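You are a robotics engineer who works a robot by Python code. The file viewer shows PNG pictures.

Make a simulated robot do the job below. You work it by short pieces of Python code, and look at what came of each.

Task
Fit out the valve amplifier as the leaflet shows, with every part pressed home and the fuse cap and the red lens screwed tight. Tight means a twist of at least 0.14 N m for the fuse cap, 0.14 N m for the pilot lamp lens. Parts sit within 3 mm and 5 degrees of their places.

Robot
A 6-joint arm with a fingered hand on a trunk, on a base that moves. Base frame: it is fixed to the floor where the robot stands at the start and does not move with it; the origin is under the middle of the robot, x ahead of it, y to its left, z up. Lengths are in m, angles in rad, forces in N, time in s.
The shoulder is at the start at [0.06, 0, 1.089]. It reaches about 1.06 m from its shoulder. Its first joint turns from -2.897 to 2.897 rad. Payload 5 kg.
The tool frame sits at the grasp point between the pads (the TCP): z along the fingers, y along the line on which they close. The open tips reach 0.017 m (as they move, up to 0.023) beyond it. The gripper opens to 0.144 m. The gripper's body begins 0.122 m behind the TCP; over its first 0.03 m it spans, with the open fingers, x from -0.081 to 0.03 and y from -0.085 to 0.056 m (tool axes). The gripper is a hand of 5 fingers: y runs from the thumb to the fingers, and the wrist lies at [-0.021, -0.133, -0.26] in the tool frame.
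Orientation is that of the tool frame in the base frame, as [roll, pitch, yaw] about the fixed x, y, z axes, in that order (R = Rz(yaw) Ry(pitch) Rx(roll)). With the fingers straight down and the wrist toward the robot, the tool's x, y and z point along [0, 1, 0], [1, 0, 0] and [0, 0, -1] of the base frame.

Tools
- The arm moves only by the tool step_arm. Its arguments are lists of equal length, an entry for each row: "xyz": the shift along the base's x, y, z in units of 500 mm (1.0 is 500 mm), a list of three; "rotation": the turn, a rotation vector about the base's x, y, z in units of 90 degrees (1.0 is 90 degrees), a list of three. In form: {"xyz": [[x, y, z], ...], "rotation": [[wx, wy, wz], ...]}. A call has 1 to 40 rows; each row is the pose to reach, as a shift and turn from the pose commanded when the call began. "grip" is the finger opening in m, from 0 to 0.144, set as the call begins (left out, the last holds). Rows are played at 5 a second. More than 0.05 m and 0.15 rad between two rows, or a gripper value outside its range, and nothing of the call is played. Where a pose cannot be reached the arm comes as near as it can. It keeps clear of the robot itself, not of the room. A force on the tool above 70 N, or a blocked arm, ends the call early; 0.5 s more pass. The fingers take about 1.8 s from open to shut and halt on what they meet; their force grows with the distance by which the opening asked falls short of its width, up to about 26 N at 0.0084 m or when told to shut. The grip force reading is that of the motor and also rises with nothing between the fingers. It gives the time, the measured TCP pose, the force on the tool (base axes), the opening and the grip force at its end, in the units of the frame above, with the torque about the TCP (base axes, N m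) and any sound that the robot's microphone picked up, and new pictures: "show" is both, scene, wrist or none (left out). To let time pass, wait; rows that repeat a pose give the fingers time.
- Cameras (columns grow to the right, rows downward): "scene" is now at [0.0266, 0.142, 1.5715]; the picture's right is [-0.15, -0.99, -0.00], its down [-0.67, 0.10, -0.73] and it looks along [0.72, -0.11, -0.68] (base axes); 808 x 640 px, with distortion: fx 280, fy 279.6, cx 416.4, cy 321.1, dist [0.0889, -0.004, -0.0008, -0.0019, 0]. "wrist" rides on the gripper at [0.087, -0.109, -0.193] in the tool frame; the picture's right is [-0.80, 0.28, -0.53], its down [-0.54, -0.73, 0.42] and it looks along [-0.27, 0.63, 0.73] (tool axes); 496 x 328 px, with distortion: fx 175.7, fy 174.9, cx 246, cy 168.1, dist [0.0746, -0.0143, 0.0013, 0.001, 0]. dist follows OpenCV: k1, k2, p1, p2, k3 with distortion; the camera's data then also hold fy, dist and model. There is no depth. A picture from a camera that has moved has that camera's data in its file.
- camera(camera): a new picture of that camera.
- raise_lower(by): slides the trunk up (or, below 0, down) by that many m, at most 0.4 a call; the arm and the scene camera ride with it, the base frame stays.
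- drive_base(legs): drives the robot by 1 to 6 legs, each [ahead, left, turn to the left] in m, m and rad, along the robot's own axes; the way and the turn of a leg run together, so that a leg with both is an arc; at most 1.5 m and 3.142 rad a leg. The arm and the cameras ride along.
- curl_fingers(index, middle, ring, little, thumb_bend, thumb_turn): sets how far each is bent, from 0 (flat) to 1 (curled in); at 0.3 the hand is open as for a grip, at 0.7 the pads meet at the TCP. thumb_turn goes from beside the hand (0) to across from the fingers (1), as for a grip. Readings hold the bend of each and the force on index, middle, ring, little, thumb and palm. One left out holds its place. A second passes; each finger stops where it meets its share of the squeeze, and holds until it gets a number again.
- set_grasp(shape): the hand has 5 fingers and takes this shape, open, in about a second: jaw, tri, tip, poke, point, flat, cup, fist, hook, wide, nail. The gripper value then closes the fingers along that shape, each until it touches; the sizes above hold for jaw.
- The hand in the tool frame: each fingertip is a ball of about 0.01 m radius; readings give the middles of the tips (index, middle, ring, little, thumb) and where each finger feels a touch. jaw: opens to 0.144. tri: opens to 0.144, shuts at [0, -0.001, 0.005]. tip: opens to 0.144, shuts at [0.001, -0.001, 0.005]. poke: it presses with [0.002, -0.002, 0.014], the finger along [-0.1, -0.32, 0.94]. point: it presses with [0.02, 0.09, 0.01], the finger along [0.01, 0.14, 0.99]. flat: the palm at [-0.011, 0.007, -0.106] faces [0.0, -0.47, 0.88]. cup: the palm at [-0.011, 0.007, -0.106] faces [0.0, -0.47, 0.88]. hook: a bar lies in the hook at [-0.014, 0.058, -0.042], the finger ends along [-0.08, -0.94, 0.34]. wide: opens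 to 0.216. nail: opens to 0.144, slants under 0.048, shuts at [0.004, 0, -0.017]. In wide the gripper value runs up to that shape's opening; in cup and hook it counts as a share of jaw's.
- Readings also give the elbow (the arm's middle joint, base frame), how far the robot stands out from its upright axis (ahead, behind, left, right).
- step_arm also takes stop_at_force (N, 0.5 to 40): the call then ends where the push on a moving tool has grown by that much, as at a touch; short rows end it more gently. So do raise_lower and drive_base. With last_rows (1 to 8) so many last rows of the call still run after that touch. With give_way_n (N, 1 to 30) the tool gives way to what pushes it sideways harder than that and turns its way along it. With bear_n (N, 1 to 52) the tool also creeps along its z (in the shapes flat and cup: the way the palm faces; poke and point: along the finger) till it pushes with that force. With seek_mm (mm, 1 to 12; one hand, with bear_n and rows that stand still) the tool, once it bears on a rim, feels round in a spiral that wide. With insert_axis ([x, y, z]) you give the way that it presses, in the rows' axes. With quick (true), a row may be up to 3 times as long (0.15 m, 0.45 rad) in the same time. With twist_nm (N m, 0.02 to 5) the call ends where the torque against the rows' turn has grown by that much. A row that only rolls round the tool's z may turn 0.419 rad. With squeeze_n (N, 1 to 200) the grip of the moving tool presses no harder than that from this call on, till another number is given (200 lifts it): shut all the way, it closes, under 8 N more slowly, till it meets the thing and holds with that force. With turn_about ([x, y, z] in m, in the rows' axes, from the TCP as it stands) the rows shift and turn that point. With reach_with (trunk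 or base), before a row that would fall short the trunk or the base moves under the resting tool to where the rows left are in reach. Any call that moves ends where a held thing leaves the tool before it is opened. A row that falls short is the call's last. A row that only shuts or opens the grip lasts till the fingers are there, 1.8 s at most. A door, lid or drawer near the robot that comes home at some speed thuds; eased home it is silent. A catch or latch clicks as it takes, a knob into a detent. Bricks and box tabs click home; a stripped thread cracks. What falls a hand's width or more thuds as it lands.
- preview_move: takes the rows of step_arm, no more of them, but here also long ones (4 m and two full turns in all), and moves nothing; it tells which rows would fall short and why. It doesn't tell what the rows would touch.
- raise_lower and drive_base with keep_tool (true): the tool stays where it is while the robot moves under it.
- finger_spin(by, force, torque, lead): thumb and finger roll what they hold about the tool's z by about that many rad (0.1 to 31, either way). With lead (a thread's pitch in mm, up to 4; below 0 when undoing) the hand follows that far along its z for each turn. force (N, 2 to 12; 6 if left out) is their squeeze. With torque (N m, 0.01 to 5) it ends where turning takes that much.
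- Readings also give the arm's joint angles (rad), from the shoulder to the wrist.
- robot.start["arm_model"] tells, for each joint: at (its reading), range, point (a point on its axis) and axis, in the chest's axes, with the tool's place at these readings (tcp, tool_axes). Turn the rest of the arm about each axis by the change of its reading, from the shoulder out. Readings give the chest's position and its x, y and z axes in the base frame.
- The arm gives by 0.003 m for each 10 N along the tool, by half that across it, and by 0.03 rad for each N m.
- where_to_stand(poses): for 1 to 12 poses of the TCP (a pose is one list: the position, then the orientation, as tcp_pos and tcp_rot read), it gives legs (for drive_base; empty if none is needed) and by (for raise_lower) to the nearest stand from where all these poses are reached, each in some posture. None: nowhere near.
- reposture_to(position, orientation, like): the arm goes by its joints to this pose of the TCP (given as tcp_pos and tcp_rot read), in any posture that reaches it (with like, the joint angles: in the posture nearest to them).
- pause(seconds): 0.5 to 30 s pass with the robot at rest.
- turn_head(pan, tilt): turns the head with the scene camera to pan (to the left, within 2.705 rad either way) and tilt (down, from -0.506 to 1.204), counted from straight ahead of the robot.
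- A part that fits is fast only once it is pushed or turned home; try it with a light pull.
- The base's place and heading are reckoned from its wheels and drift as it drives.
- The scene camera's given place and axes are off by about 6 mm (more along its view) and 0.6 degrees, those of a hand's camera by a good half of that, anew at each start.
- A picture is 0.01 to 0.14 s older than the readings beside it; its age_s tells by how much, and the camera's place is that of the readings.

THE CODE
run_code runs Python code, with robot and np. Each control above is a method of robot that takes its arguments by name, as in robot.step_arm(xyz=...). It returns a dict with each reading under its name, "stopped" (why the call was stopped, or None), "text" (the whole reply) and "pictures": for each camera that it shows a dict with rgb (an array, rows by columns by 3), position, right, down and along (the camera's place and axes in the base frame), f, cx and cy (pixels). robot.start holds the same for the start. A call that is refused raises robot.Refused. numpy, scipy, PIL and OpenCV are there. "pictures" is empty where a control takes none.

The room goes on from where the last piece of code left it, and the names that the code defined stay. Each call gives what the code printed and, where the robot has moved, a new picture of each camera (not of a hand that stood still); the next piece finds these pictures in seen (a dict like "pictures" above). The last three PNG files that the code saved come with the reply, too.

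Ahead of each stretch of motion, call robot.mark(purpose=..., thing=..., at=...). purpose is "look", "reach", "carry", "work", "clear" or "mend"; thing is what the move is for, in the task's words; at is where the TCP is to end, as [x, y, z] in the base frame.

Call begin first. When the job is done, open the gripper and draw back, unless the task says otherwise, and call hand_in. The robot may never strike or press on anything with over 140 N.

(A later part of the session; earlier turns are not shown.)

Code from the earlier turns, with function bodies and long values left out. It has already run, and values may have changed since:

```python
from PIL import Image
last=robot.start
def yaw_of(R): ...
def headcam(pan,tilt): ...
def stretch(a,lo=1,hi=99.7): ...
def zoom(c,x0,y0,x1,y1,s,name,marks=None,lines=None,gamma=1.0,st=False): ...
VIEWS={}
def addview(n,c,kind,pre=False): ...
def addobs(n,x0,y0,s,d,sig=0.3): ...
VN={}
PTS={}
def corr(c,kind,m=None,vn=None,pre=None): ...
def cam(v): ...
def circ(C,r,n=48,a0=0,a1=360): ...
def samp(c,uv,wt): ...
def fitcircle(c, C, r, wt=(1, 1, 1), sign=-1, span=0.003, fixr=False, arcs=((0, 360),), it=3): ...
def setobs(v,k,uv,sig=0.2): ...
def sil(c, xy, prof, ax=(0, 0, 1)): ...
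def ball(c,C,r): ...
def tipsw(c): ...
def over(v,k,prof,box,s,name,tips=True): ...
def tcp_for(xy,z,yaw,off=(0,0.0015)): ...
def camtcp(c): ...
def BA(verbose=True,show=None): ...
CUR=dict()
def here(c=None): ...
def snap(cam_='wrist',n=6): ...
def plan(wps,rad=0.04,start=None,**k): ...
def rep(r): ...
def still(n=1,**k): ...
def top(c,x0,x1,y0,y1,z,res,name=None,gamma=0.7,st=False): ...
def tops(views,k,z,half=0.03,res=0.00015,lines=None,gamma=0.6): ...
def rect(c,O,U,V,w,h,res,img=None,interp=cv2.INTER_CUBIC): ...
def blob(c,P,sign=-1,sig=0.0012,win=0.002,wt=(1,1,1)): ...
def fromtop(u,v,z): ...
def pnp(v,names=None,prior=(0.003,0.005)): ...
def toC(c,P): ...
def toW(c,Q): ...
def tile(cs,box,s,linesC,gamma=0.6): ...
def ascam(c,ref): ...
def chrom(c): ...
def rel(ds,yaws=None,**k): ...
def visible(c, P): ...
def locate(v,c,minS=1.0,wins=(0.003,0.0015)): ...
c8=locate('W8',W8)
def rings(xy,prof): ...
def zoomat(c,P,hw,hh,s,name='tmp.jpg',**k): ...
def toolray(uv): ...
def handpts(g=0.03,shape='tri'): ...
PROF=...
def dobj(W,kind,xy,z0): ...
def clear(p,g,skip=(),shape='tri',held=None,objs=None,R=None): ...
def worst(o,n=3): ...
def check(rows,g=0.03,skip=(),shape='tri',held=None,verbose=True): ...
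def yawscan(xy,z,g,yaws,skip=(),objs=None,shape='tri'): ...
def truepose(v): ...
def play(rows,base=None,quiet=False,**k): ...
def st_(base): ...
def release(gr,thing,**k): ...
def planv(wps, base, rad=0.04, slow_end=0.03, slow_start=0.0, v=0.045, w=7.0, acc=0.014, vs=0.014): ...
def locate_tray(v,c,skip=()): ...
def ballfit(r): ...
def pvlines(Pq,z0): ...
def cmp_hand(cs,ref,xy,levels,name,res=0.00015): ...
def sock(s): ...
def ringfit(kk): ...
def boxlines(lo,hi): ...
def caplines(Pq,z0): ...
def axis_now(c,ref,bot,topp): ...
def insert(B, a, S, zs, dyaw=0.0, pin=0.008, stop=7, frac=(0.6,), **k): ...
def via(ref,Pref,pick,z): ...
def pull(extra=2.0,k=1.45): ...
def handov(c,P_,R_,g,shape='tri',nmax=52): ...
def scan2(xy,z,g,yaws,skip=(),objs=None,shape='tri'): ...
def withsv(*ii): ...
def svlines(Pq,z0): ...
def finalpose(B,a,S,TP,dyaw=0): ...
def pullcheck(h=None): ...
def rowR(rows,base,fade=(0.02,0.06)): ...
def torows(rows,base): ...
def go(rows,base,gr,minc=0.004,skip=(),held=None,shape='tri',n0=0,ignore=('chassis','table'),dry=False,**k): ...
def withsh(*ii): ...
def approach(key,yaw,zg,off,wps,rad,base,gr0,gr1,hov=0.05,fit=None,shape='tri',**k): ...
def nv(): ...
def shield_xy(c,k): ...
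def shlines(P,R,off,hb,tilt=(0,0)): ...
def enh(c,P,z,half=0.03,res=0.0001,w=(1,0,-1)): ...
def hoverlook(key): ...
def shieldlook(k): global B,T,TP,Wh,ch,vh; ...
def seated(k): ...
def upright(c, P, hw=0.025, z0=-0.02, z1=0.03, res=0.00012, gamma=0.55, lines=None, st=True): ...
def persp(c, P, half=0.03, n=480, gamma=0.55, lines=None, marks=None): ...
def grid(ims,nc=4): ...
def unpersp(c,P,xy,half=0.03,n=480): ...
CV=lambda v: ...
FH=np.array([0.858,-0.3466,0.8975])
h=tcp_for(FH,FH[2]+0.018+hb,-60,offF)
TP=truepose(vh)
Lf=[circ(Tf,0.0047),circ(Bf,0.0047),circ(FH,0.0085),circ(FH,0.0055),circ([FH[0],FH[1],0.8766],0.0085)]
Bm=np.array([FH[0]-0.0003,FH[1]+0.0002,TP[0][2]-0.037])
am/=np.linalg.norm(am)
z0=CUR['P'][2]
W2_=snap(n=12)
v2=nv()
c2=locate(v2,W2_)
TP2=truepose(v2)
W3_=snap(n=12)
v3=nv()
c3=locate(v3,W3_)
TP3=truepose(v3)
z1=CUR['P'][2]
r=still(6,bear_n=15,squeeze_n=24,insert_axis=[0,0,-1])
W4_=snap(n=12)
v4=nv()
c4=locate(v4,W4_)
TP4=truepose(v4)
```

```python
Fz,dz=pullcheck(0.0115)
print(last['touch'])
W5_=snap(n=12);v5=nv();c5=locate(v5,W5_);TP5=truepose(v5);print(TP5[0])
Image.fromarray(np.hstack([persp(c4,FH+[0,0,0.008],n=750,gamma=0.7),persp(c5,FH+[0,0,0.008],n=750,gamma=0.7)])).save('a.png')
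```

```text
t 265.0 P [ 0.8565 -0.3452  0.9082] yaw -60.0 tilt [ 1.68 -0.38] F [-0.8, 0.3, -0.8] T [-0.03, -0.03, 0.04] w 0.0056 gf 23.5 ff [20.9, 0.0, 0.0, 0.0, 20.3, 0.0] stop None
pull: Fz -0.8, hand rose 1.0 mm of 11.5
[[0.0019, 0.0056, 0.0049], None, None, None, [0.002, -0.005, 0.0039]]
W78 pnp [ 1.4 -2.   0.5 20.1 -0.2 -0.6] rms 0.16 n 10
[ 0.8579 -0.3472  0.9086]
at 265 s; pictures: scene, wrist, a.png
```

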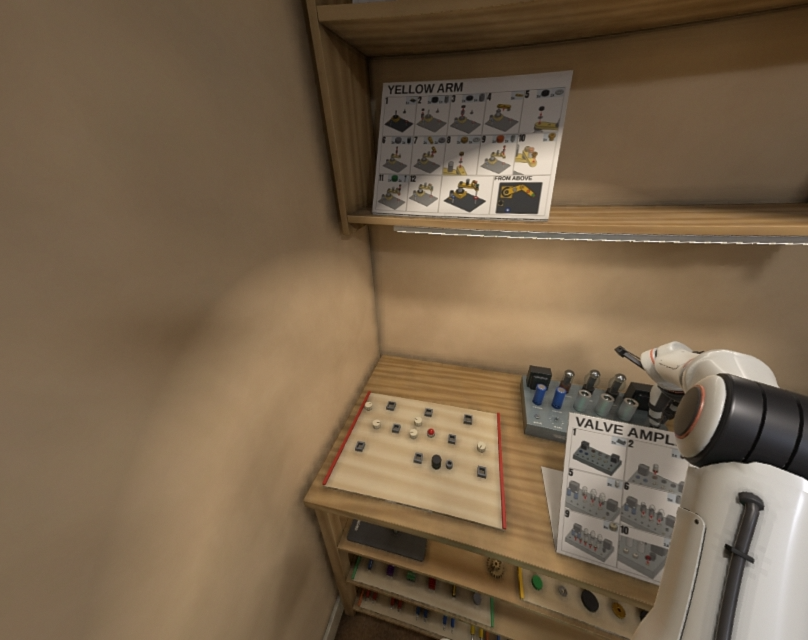

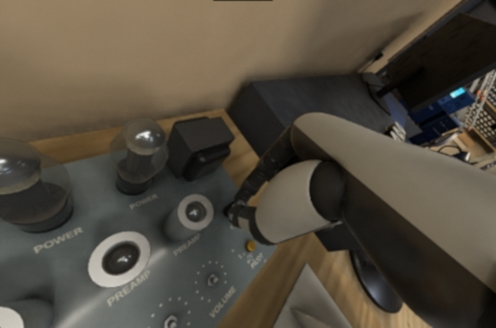

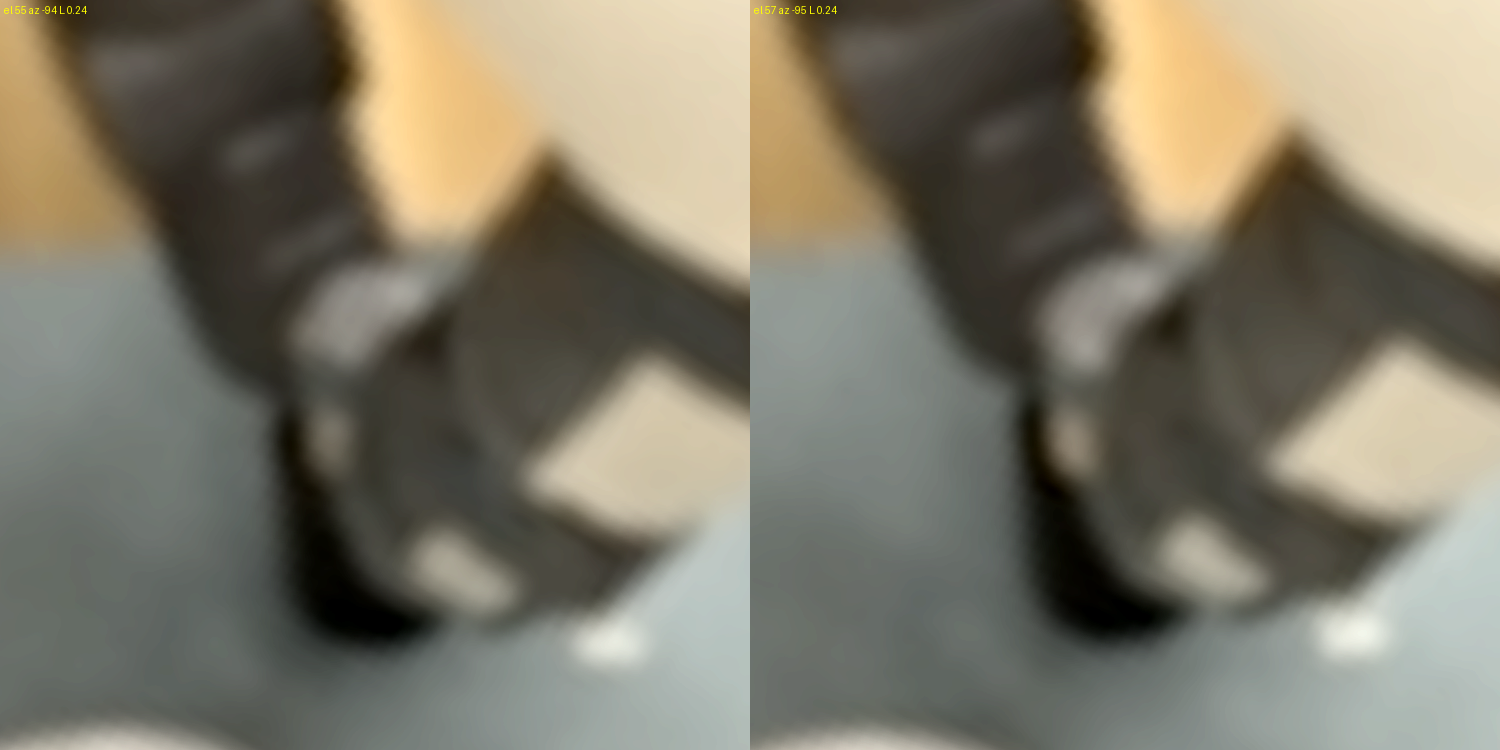

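```python
z1=CUR['P'][2]
r=rel([[0,0,0.002],[0,0,0.003],[0,0,0.003],[0,0,0.003]]);print(r.get('mean force'),r['force'],(CUR['P'][2]-z1)*1000,r['touch'])
W6_=snap(n=12);v6=nv();c6=locate(v6,W6_);TP6=truepose(v6);print(TP6[0])
Image.fromarray(np.hstack([persp(c5,FH+[0,0,0.008],n=750,gamma=0.7),persp(c6,FH+[0,0,0.008],n=750,gamma=0.7)])).save('a.png')
```

```text
t 265.9 P [ 0.8572 -0.3461  0.9123] yaw -60.0 tilt [ 1.73 -0.47] F [-0.75, -0.43, -1.25] T [0.01, 0.02, 0.04] w 0.0062 gf 11.3 ff [9.2, 0.0, 0.0, 0.0, 9.6, 0.0] stop None
[-0.75, -0.43, -1.25] [-1.4, -0.5, -1.0] 4.113303805946544 [[0.0036, 0.005, 0.0042], None, None, None, [0.0041, -0.0056, 0.0055]]
W79 pnp [ 0.2 -1.1  0.  -0.2 -0.  -0.2] rms 0.08 n 9
[ 0.8574 -0.3472  0.9123]
at 266 s; pictures: scene, wrist, a.png
```

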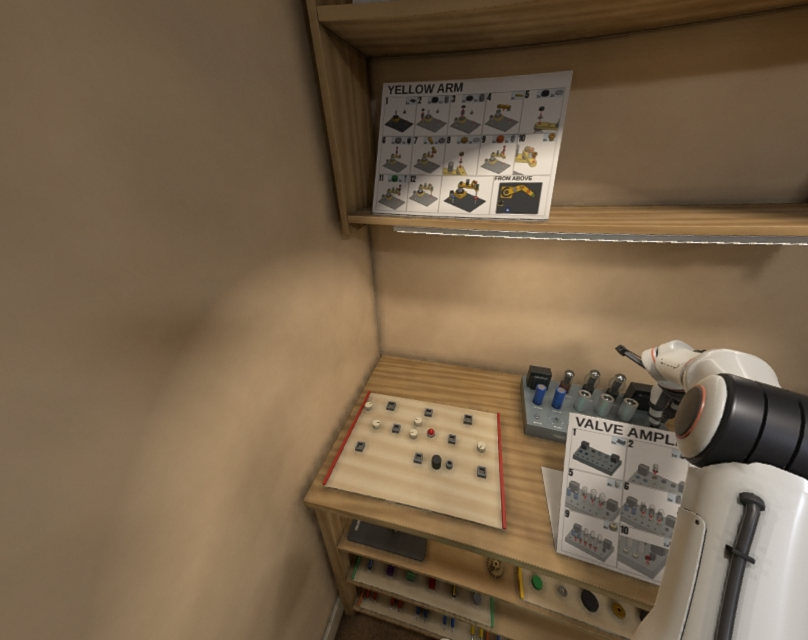

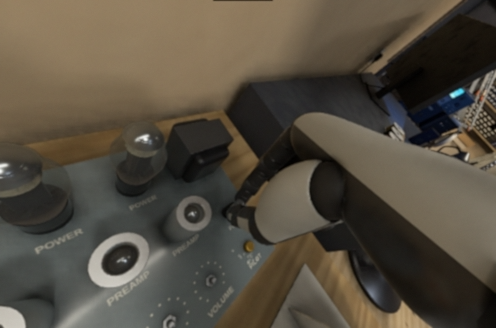

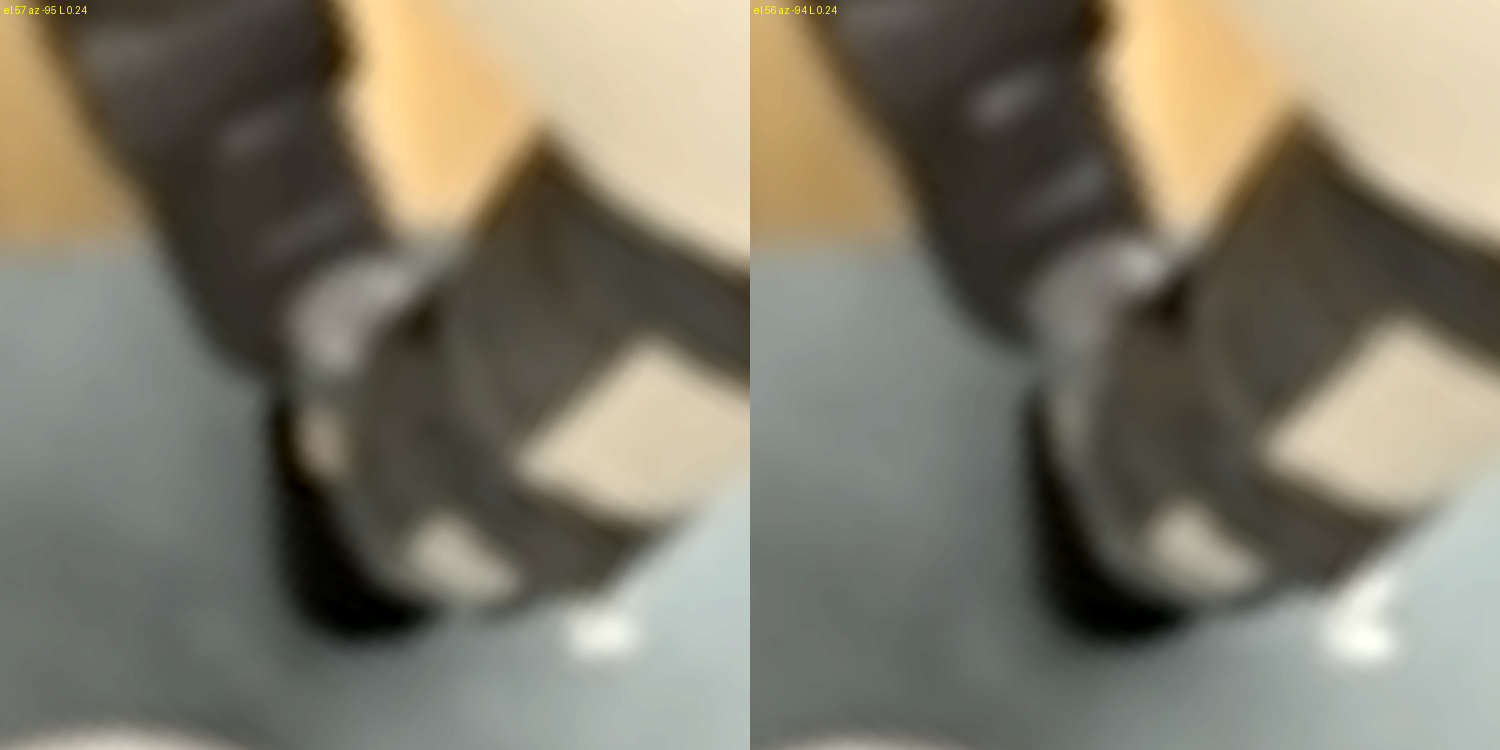

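```python
robot.mark(purpose='work',thing='fuse',at=[0.8575,-0.3468,0.932])
r=rel([[0,0,-0.002],[0,0,-0.002],[0,0,0.002],[0,0,0.011],[0,0,0.019],[0,0,0.021]],grip=0.02,squeeze_n=200)
W7_=snap(n=16);v7=nv();c7=locate(v7,W7_);TP7=truepose(v7);print(TP7[0])
FTs=np.r_[FH[:2],0.912]
Lf=[circ(FTs,0.0048),circ(FH,0.0085),circ([FH[0],FH[1],0.8766],0.0085)]
Image.fromarray(np.hstack([persp(c7,FH+[0,0,0.008],n=750,gamma=0.7,lines=Lf),persp(c7,FH+[0,0,0.008],n=750,gamma=0.7)])).save('a.png')
S=snap('scene',24);cS=corr(S,'s',None,VN['S4'])
Image.fromarray(np.hstack([persp(cS,FH+[0,0,0.008],half=0.04,n=750,lines=Lf,gamma=0.8),persp(cS,FH+[0,0,0.008],half=0.04,n=750,gamma=0.8)])).save('b.png')
```

```text
t 267.6 P [ 0.8579 -0.3449  0.9344] yaw -59.9 tilt [ 1.83 -0.43] F [-1.1, 0.2, 0.6] T [-0.04, -0.01, -0.01] w 0.0201 gf 0.2 ff [0.0, 0.0, 0.1, 0.0, 0.0, 0.1] stop None
W80 pnp [  4.5  -2.5  -4.8  -0.3 122.5 -16.6] rms 0.29 n 11
[ 0.8623 -0.3474  0.9297]
at 268 s; pictures: scene, wrist, a.png, b.png
```

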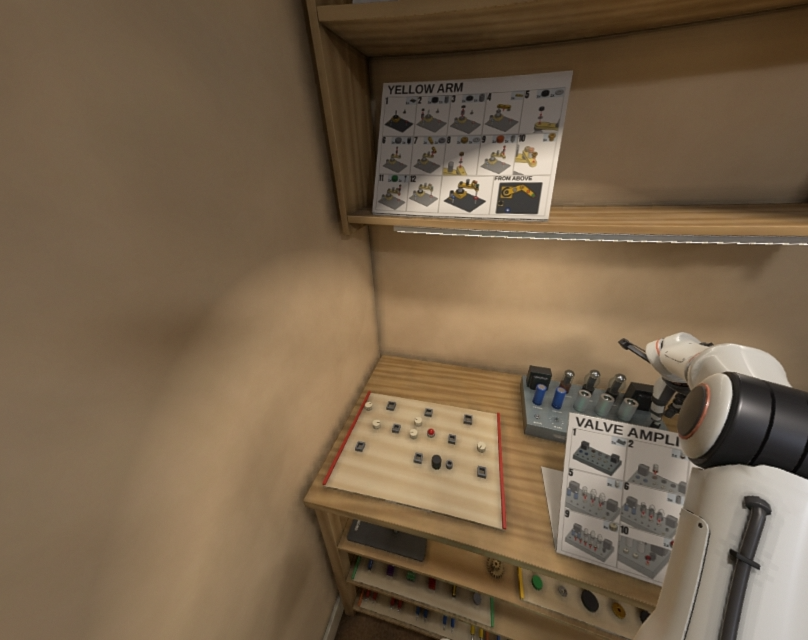

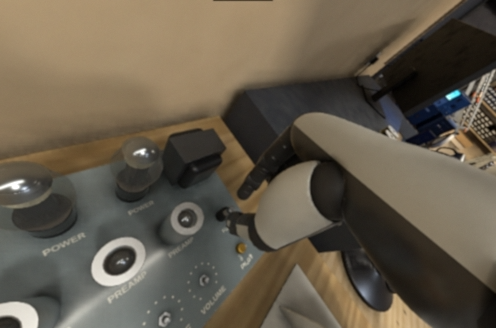

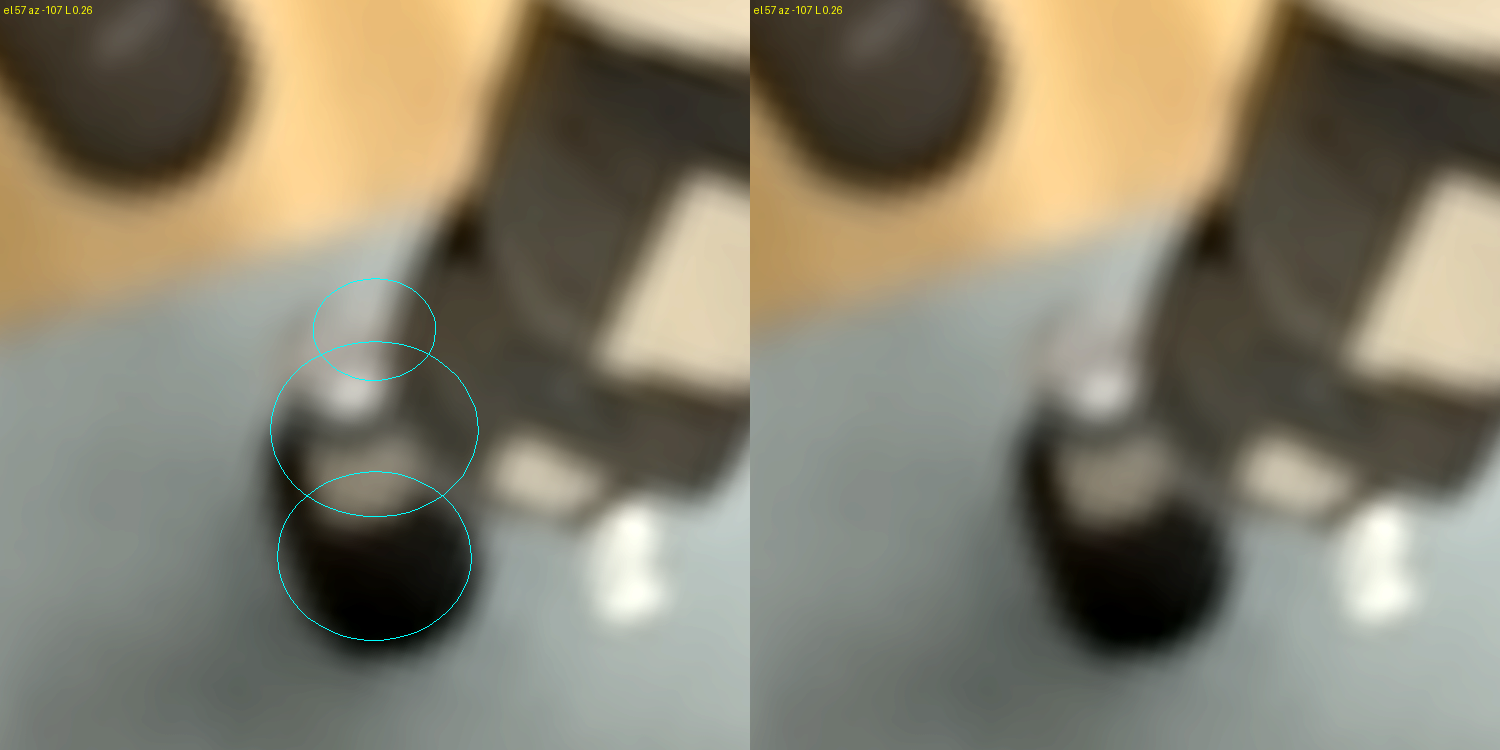

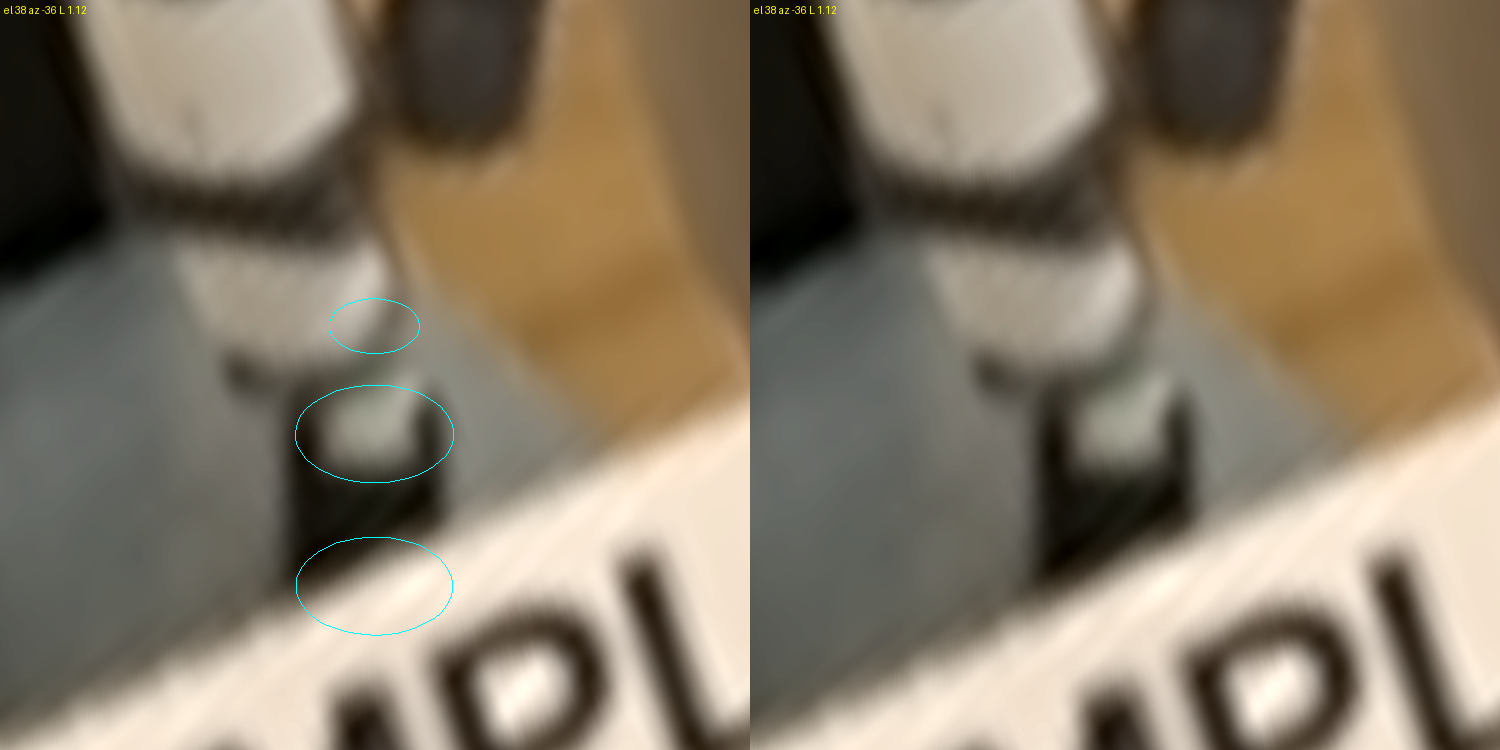

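```python
_vis0=visible
def visible(c,P):
    q=toC(c,P)[0]
    return q[2]>0.02 and np.hypot(q[0],q[1])/q[2]<1.65 and _vis0(c,P)
for v in ['W74','W75','W76','W77','W78','W79','W80']:
    locate(v,VIEWS[v]['c']);print('   ',truepose(v)[0])
c7=cam('W80');TP7=truepose('W80')
Image.fromarray(np.hstack([persp(c7,FH+[0,0,0.008],n=750,gamma=0.7,lines=Lf),persp(c7,FH+[0,0,0.008],n=750,gamma=0.7)])).save('a.png')
```

```text
W74 pnp [-1.4 -1.1  0.9 -0.3  0.2 -0.9] rms 0.11 n 10
    [ 0.8578 -0.3476  0.9501]
W75 pnp [ 0.7 -0.8  0.4 -0.1 -0.  -0.1] rms 0.07 n 9
    [ 0.8573 -0.3466  0.912 ]
W76 pnp [ 0.6 -1.   0.6  0.   0.  -0.1] rms 0.10 n 9
    [ 0.8579 -0.3471  0.9077]
W77 pnp [-0.  -0.9 -0.5 -0.1 -0.  -0. ] rms 0.11 n 9
    [ 0.8579 -0.3472  0.9066]
W78 pnp [ 1.  -1.7  0.2 -0.3 -0.1 -0.7] rms 0.09 n 9
    [ 0.8574 -0.3469  0.9083]
W79 pnp [ 0.2 -1.1  0.  -0.2 -0.  -0.2] rms 0.08 n 9
    [ 0.8574 -0.3472  0.9123]
W80 pnp [-0.9 -2.  -0.6 -0.4  0.1 -0.8] rms 0.08 n 9
    [ 0.8569 -0.3469  0.9339]
at 268 s; pictures: a.png
```

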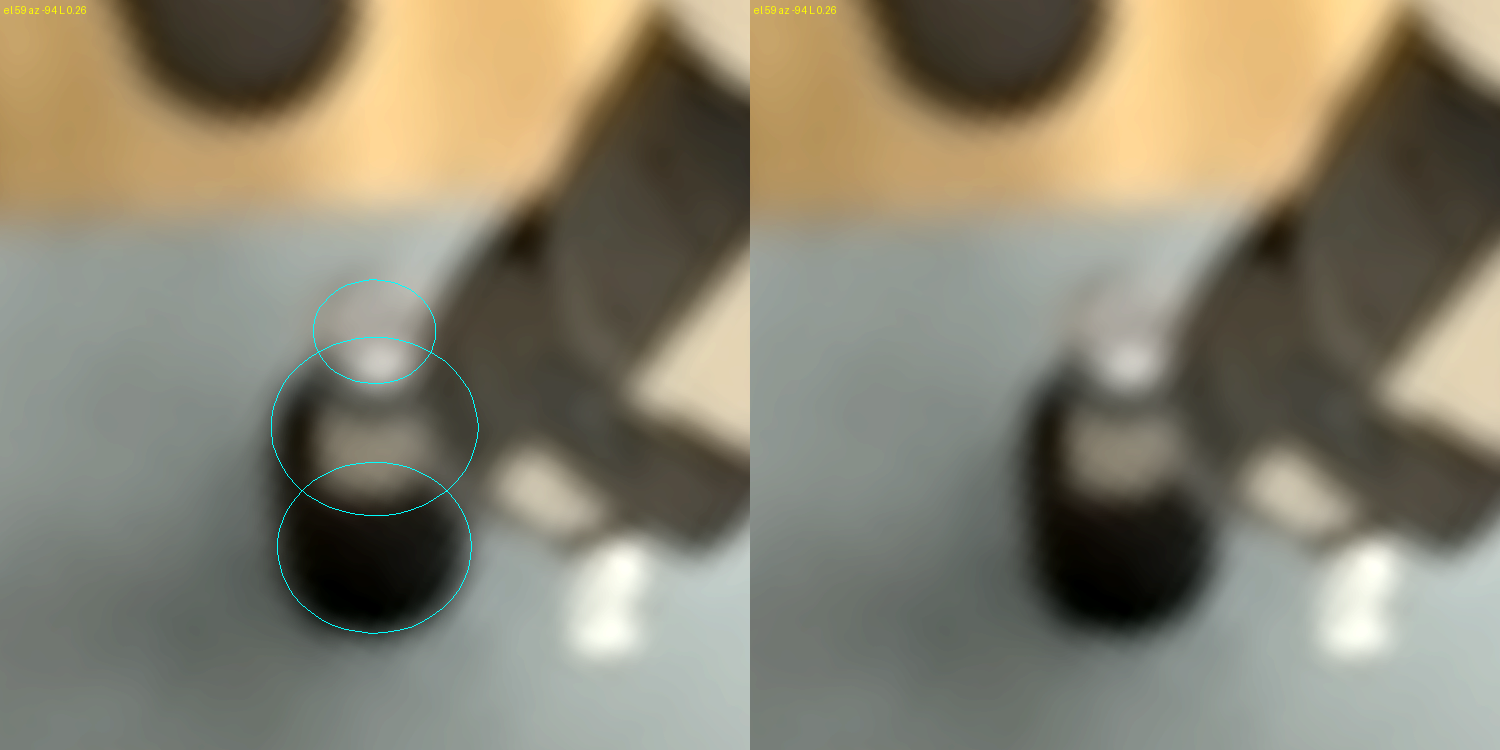

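```python
robot.mark(purpose='work',thing='fuse',at=[0.857,-0.347,0.924])
z1=CUR['P'][2]
r=still(10,grip=0.0,bear_n=18,insert_axis=[0,0,-1])
print('went',(z1-CUR['P'][2])*1000,r['force'],r['touch'],r['fingertips'])
W8_=snap(n=12);v8=nv();c8=locate(v8,W8_);TP8=truepose(v8);print(TP8[0])
Image.fromarray(np.hstack([persp(c8,FH+[0,0,0.008],n=750,gamma=0.7,lines=Lf),persp(c8,FH+[0,0,0.008],n=750,gamma=0.7)])).save('a.png')
```

```text
t 270.3 P [ 0.8587 -0.3461  0.9236] yaw -59.9 tilt [ 2.35 -0.77] F [-0.46, -0.41, 11.64] T [-0.02, -0.01, -0.01] w 0.0002 gf 25.6 ff [0.1, 0.0, 0.0, 0.1, 0.0, 0.0] stop None
Traceback (most recent call last):
  File "code132", line 4, in <module>
    print('went',(z1-CUR['P'][2])*1000,r['force'],r['touch'],r['fingertips'])
                                                  ~^^^^^^^^^
KeyError: 'touch'
at 270 s; pictures: scene, wrist
```

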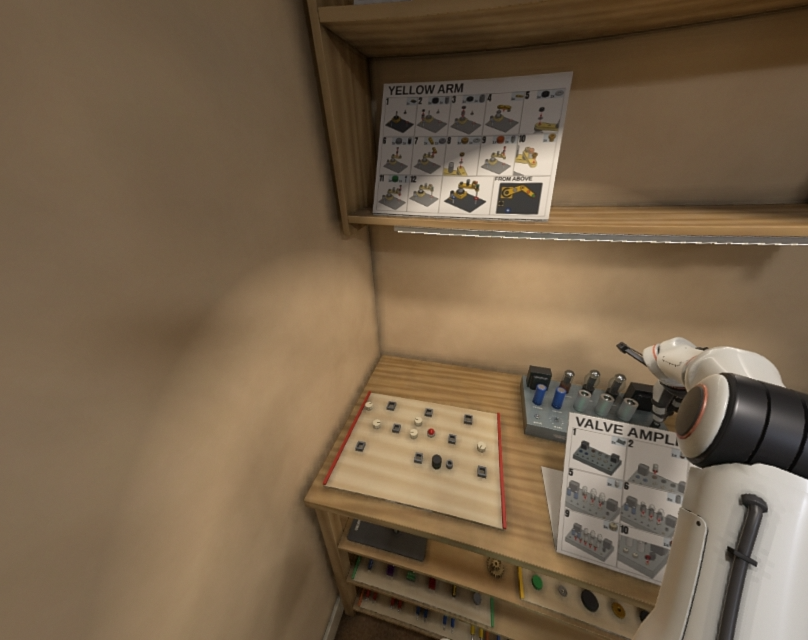

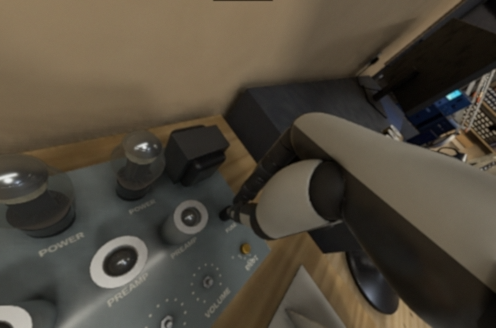

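```python
print(last['text'])
W8_=snap(n=12);v8=nv();c8=locate(v8,W8_);TP8=truepose(v8);print(TP8[0])
Image.fromarray(np.hstack([persp(c8,FH+[0,0,0.008],n=750,gamma=0.7,lines=Lf),persp(c8,FH+[0,0,0.008],n=750,gamma=0.7)])).save('a.png')
```

```text
time_s: 270.3
tcp_pos: [0.8565, -0.3461, 0.9232]
tcp_rot: [3.111, -0.029, 0.525]
force: [-1.9, -0.4, 19.0]
mean force: [-0.46, -0.41, 11.64]
wrist_torque: [-0.02, -0.01, -0.01]
width: 0.0002
gripper_force: 25.6
shape: tip
bend: [0.7, 1.0, 1.0, 1.0, 0.7, 1.0]
finger forces: [0.1, 0.0, 0.0, 0.1, 0.0, 0.0]
fingertips: [[0.0019, 0.0051, 0.0057], [-0.0115, -0.0031, -0.0835], [-0.0355, -0.0056, -0.0933], [-0.053, -0.0066, -0.0996], [-0.0004, -0.0092, 0.0037]]
joint angles: [0.382, 0.695, 0.0, 1.363, -0.869, 0.719, 0.958]
elbow: [0.4065, -0.0983, 1.3353]
joints allow a turn about the tool's z of: [1.047, -0.349]
trunk travel left (down, up): [-0.498, 0.092]
robot x, y, heading: [0.1118, 0.0016, -0.004]
stands out: [0.798, 0.319, 0.319, 0.419]
chest position: [0.1091, 0.0001, 1.0897]
chest axes: [[1.0, -0.0018, -0.0003], [0.0018, 1.0, 0.0], [0.0003, 0.0, 1.0]]
head pan, tilt: [0.25, 0.552]
W81 pnp [-0.4 -1.2 -0.4 -0.2 -0.  -0.2] rms 0.11 n 9
[ 0.8583 -0.3473  0.9232]
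at 270 s; pictures: a.png
```

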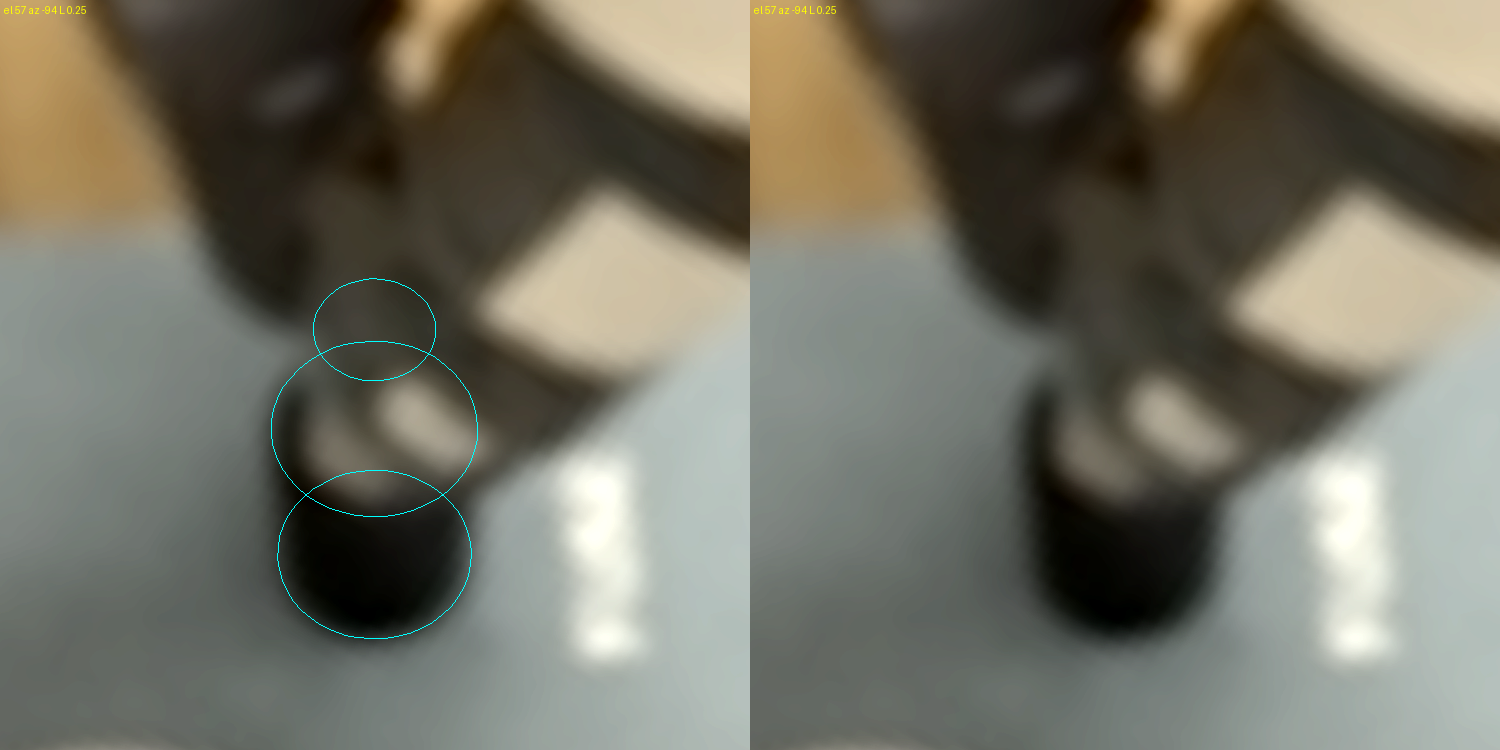

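```python
PROF['fh']=[(0,0.0087),(0.021,0.0087),(0.0211,0.005),(0.035,0.005)]
P0=TP8[0]-[0,0,0.0122];base=(P0,TP8[1])
YC=-30;OFFT=(0.0008,0.0)
robot.mark(purpose='reach',thing='fuse cap',at=[0.6063,0.2411,0.856])
g=tcp_for(PTS['fcap'],0.856,YC,OFFT);hh=g+[0,0,0.045,0]
wps=[[P0[0],P0[1],1.015,-60],[0.85,-0.12,1.03,-56],[0.79,0.05,1.02,-45],[g[0]+0.003,g[1]-0.003,0.96,YC]]
rows=planv(wps+[hh],base,rad=0.055,slow_start=0.0,slow_end=0.001)
r=go(rows,base,0.0,skip=('fh',),shape='tip')
Wp,vp,c,P_,R_=hoverlook('fcap')
Pm=np.array([0.6063,0.2411,0.85]);Lc=[circ(PTS['fcap'],0.013),circ([*PTS['fcap'][:2],0.834],0.013)]
Image.fromarray(np.hstack([persp(c,Pm,n=600,lines=Lc),persp(c,Pm,n=600)])).save('a.png')
```

```text
rows 21 ikerr 0.0000 [('S3', 25, 0), ('fcap', 25, 20), ('T2b', 28, 0), ('T2', 33, 0), ('stand', 46, 20)] min|q6| 0.72 dq [0.09 0.06 0.   0.09 0.04 0.12 0.13] qend [-0.75  0.2   0.    2.17 -1.18  0.93  1.71]
t 275.6 P [0.6047 0.2416 0.9029] yaw -30.3 tilt [-0.74  0.11] F [0.1, 0.4, -0.1] T [-0.01, 0.01, -0.02] w 0.0002 gf 26.1 ff [0.0, 0.0, 0.1, 0.0, 0.1, 0.0] stop None
   aim [  0.6059   0.2404   0.901  -30.    ] err [-1.2  1.2  1.9]
W82 pnp [-0.9 -0.3 -0.1 -0.   0.1  0.2] rms 0.02 n 3 ['k2', 'k3', 'k4']
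W82 [0.6038 0.2413 0.9028] -30.30005972864825 [-0.7481  0.1033]
at 276 s; pictures: scene, wrist, a.png
```

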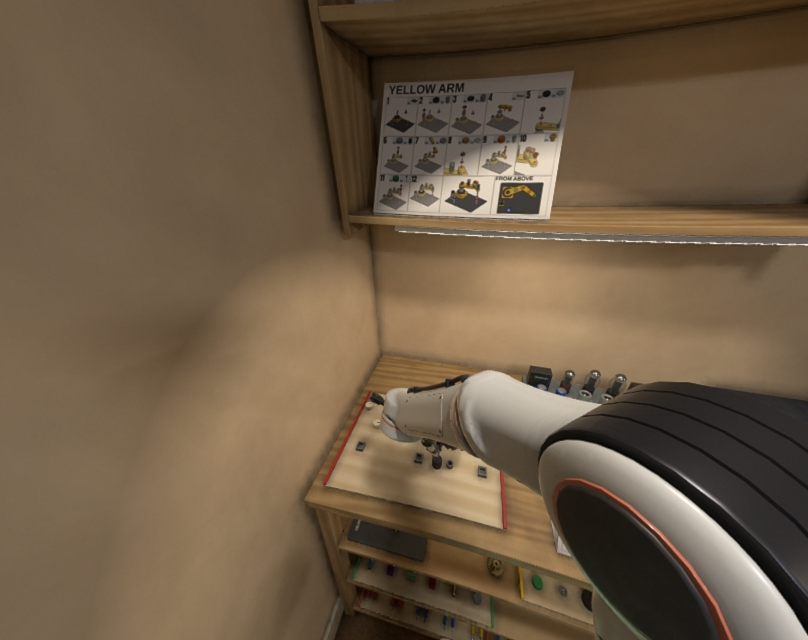

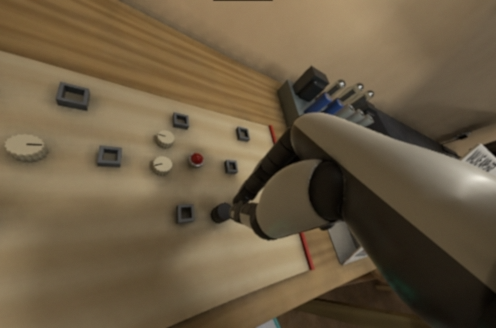

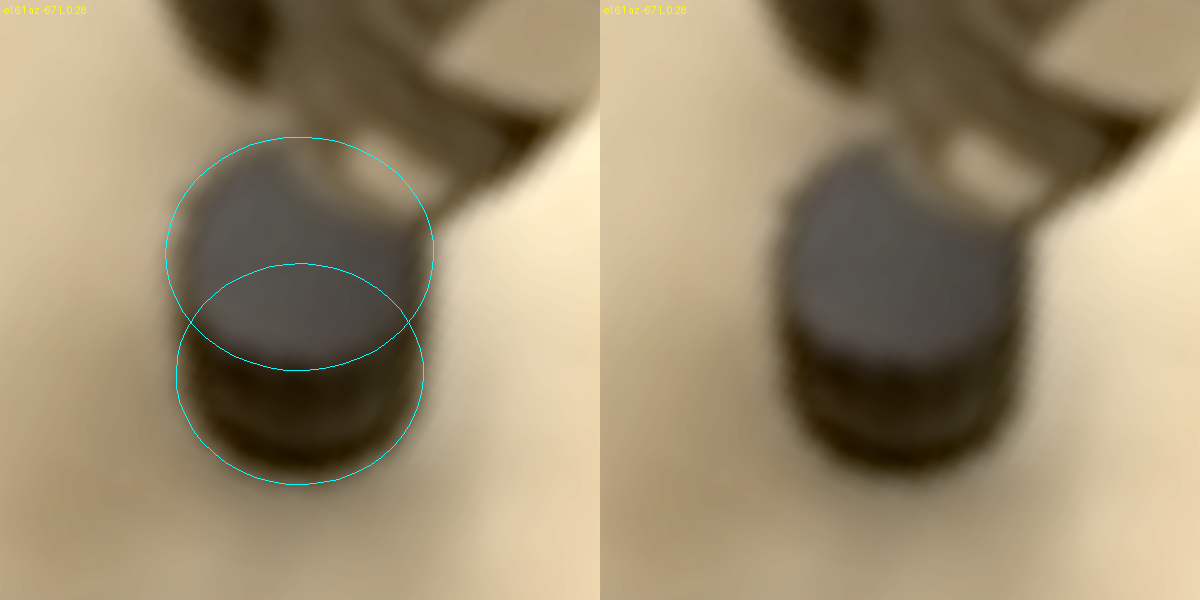

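```python
xy=PTS['fcap'][:2]+[-0.0002,-0.0002]
g=tcp_for(xy,0.856,YC,OFFT)
s=np.array([0.1,0.27,0.48,0.7,0.88,1.0])[:,None]
st0=np.r_[P_,yaw_of(R_)];rows=st0+(g-st0)*s
r=go(rows,(P_,R_),0.04,skip=('fcap',),shape='tip',grip=0.04)
print(r['fingertips'])
Wp=snap();vp=nv();c=locate_tray(vp,Wp);P_,R_=truepose(vp);print(P_,yaw_of(R_),np.degrees(R_[:2,2]))
C,rr,e=fitcircle(c,PTS['fcap'],0.0125,(1,0.5,-1),sign=1,span=0.002);print(C,rr,e,'in tool',R_.T@(C-P_),R_.T@(PTS['fcap']-P_))
Lc=[circ(PTS['fcap'],0.0125),circ([*PTS['fcap'][:2],0.834],0.0125)]
Image.fromarray(np.hstack([persp(c,Pm,n=600,lines=Lc),persp(c,Pm,n=600)])).save('a.png')
```

```text
rows 6 ikerr 0.0000 [('stand', 11, 5), ('lens', 58, 5), ('k5', 83, 5), ('k4', 88, 5), ('k3', 108, 5)] min|q6| 0.86 dq [0.01 0.02 0.   0.01 0.02 0.02 0.04] qend [-0.75  0.29  0.    2.19 -1.25  0.86  1.86]
t 277.2 P [0.6067 0.2406 0.8549] yaw -29.8 tilt [ 0.28 -0.22] F [-0.1, 0.4, 0.2] T [0.03, -0.02, -0.01] w 0.04 gf 0.1 ff [0.1, 0.0, 0.0, 0.0, 0.0, 0.0] stop None
   aim [  0.6057   0.2402   0.856  -30.    ] err [ 1.   0.5 -1.1]
[[-0.0003, 0.0302, 0.006], [-0.0113, -0.0051, -0.0671], [-0.0345, -0.0099, -0.0778], [-0.0516, -0.0123, -0.0893], [-0.0007, -0.032, 0.0039]]
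W83 pnp [-1.3 -1.3 -0.5 -0.2  0.1  0.2] rms 0.03 n 2 ['k3', 'k4']
[0.6054 0.2393 0.8544] -29.790155731725733 [ 0.276  -0.2334]
[0.606  0.2415 0.8597] 0.012829858729414495 0.00018193612732484414 in tool [ 0.0022 -0.0004 -0.0053] [ 0.0019 -0.     -0.0053]
at 277 s; pictures: scene, wrist, a.png
```

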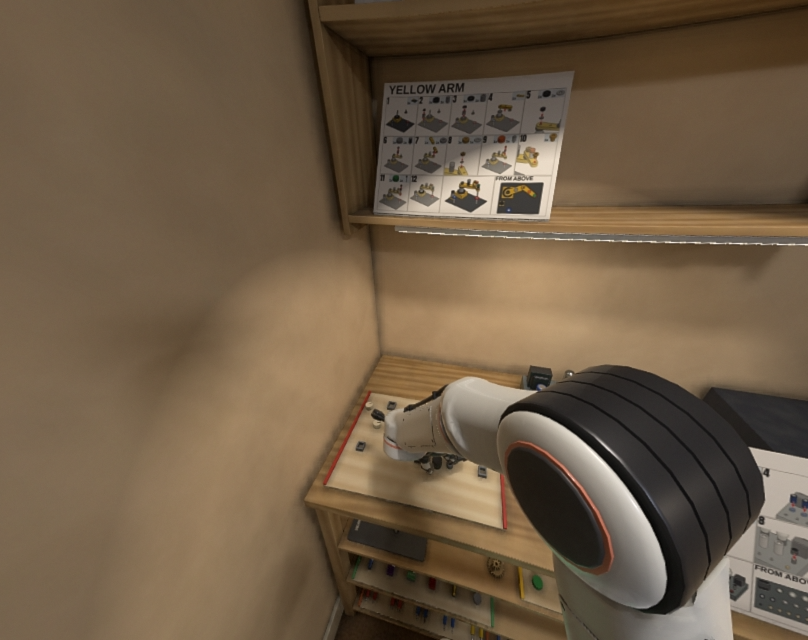

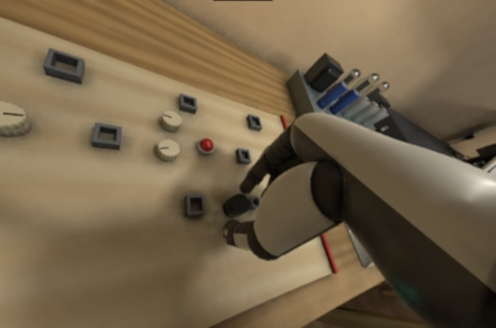

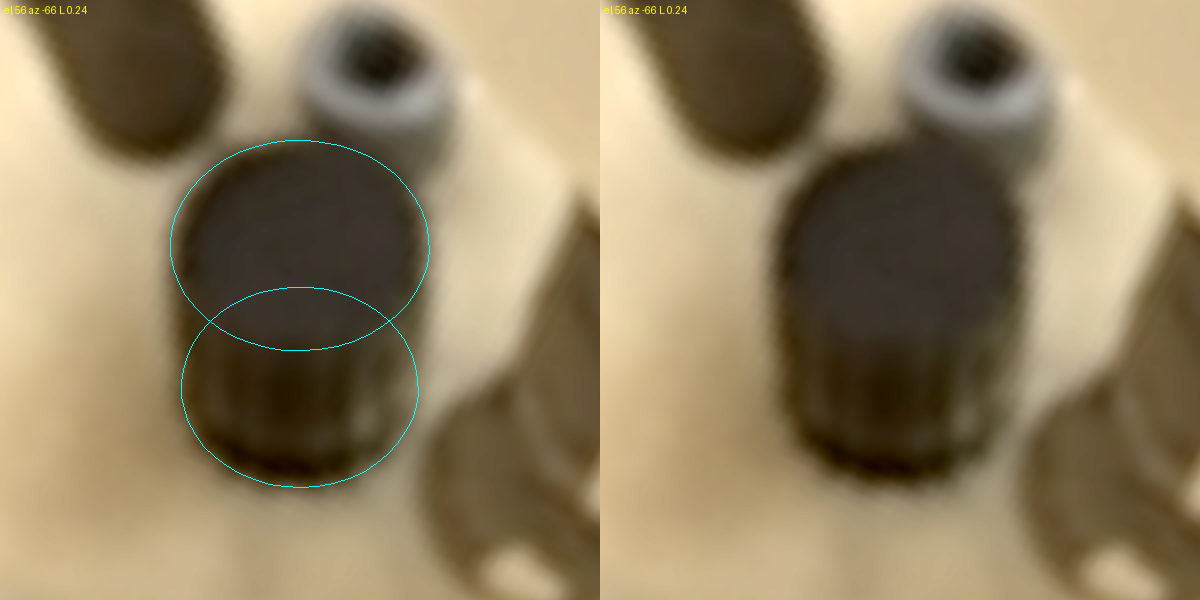

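```python
d=R_@np.array([0.0015,-0.0001,0])+[0,0,0.0008]
r=rel([d,d,d,d,d],grip=0.0,squeeze_n=7.5)
print(r['fingertips'],r.get('touch'))
Wc=snap();vc=nv();cc=locate_tray(vc,Wc);Pc_,Rc_=truepose(vc);print(Pc_,yaw_of(Rc_))
C,rr,e=fitcircle(cc,PTS['fcap'],0.0125,(1,0.5,-1),sign=1,span=0.002,arcs=((-110,-70),(10,130)),fixr=True);print(C,rr,e,'in tool',Rc_.T@(C-Pc_),Rc_.T@(PTS['fcap']-Pc_))
Image.fromarray(np.hstack([persp(cc,Pm,n=600,lines=Lc),persp(cc,Pm,n=600)])).save('a.png')
```

```text
t 278.6 P [0.6081 0.2412 0.8564] yaw -29.9 tilt [ 0.29 -0.28] F [0.02, -0.02, 0.26] T [-0.02, -0.01, 0.01] w 0.0229 gf 7.7 ff [7.1, 0.1, 0.0, 0.1, 7.1, 0.0] stop None
[[0.0011, 0.0209, 0.0053], [-0.012, -0.0048, -0.0728], [-0.0349, -0.0105, -0.0841], [-0.0511, -0.0097, -0.0925], [0.0005, -0.0229, 0.0033]] [[0.0005, 0.0132, 0.0044], None, None, None, [0.0005, -0.0147, 0.0043]]
W84 pnp [-1.8 -0.3 -0.9 -0.3  0.2 -0.1] rms 0.05 n 2 ['k3', 'k4']
[0.6063 0.2409 0.8555] -29.8799641917238
[0.6064 0.2417 0.8597] 0.0125 0.00014809529002537437 in tool [ 0.0007 -0.0003 -0.0042] [ 0.0001 -0.0001 -0.0042]
at 279 s; pictures: scene, wrist, a.png
```

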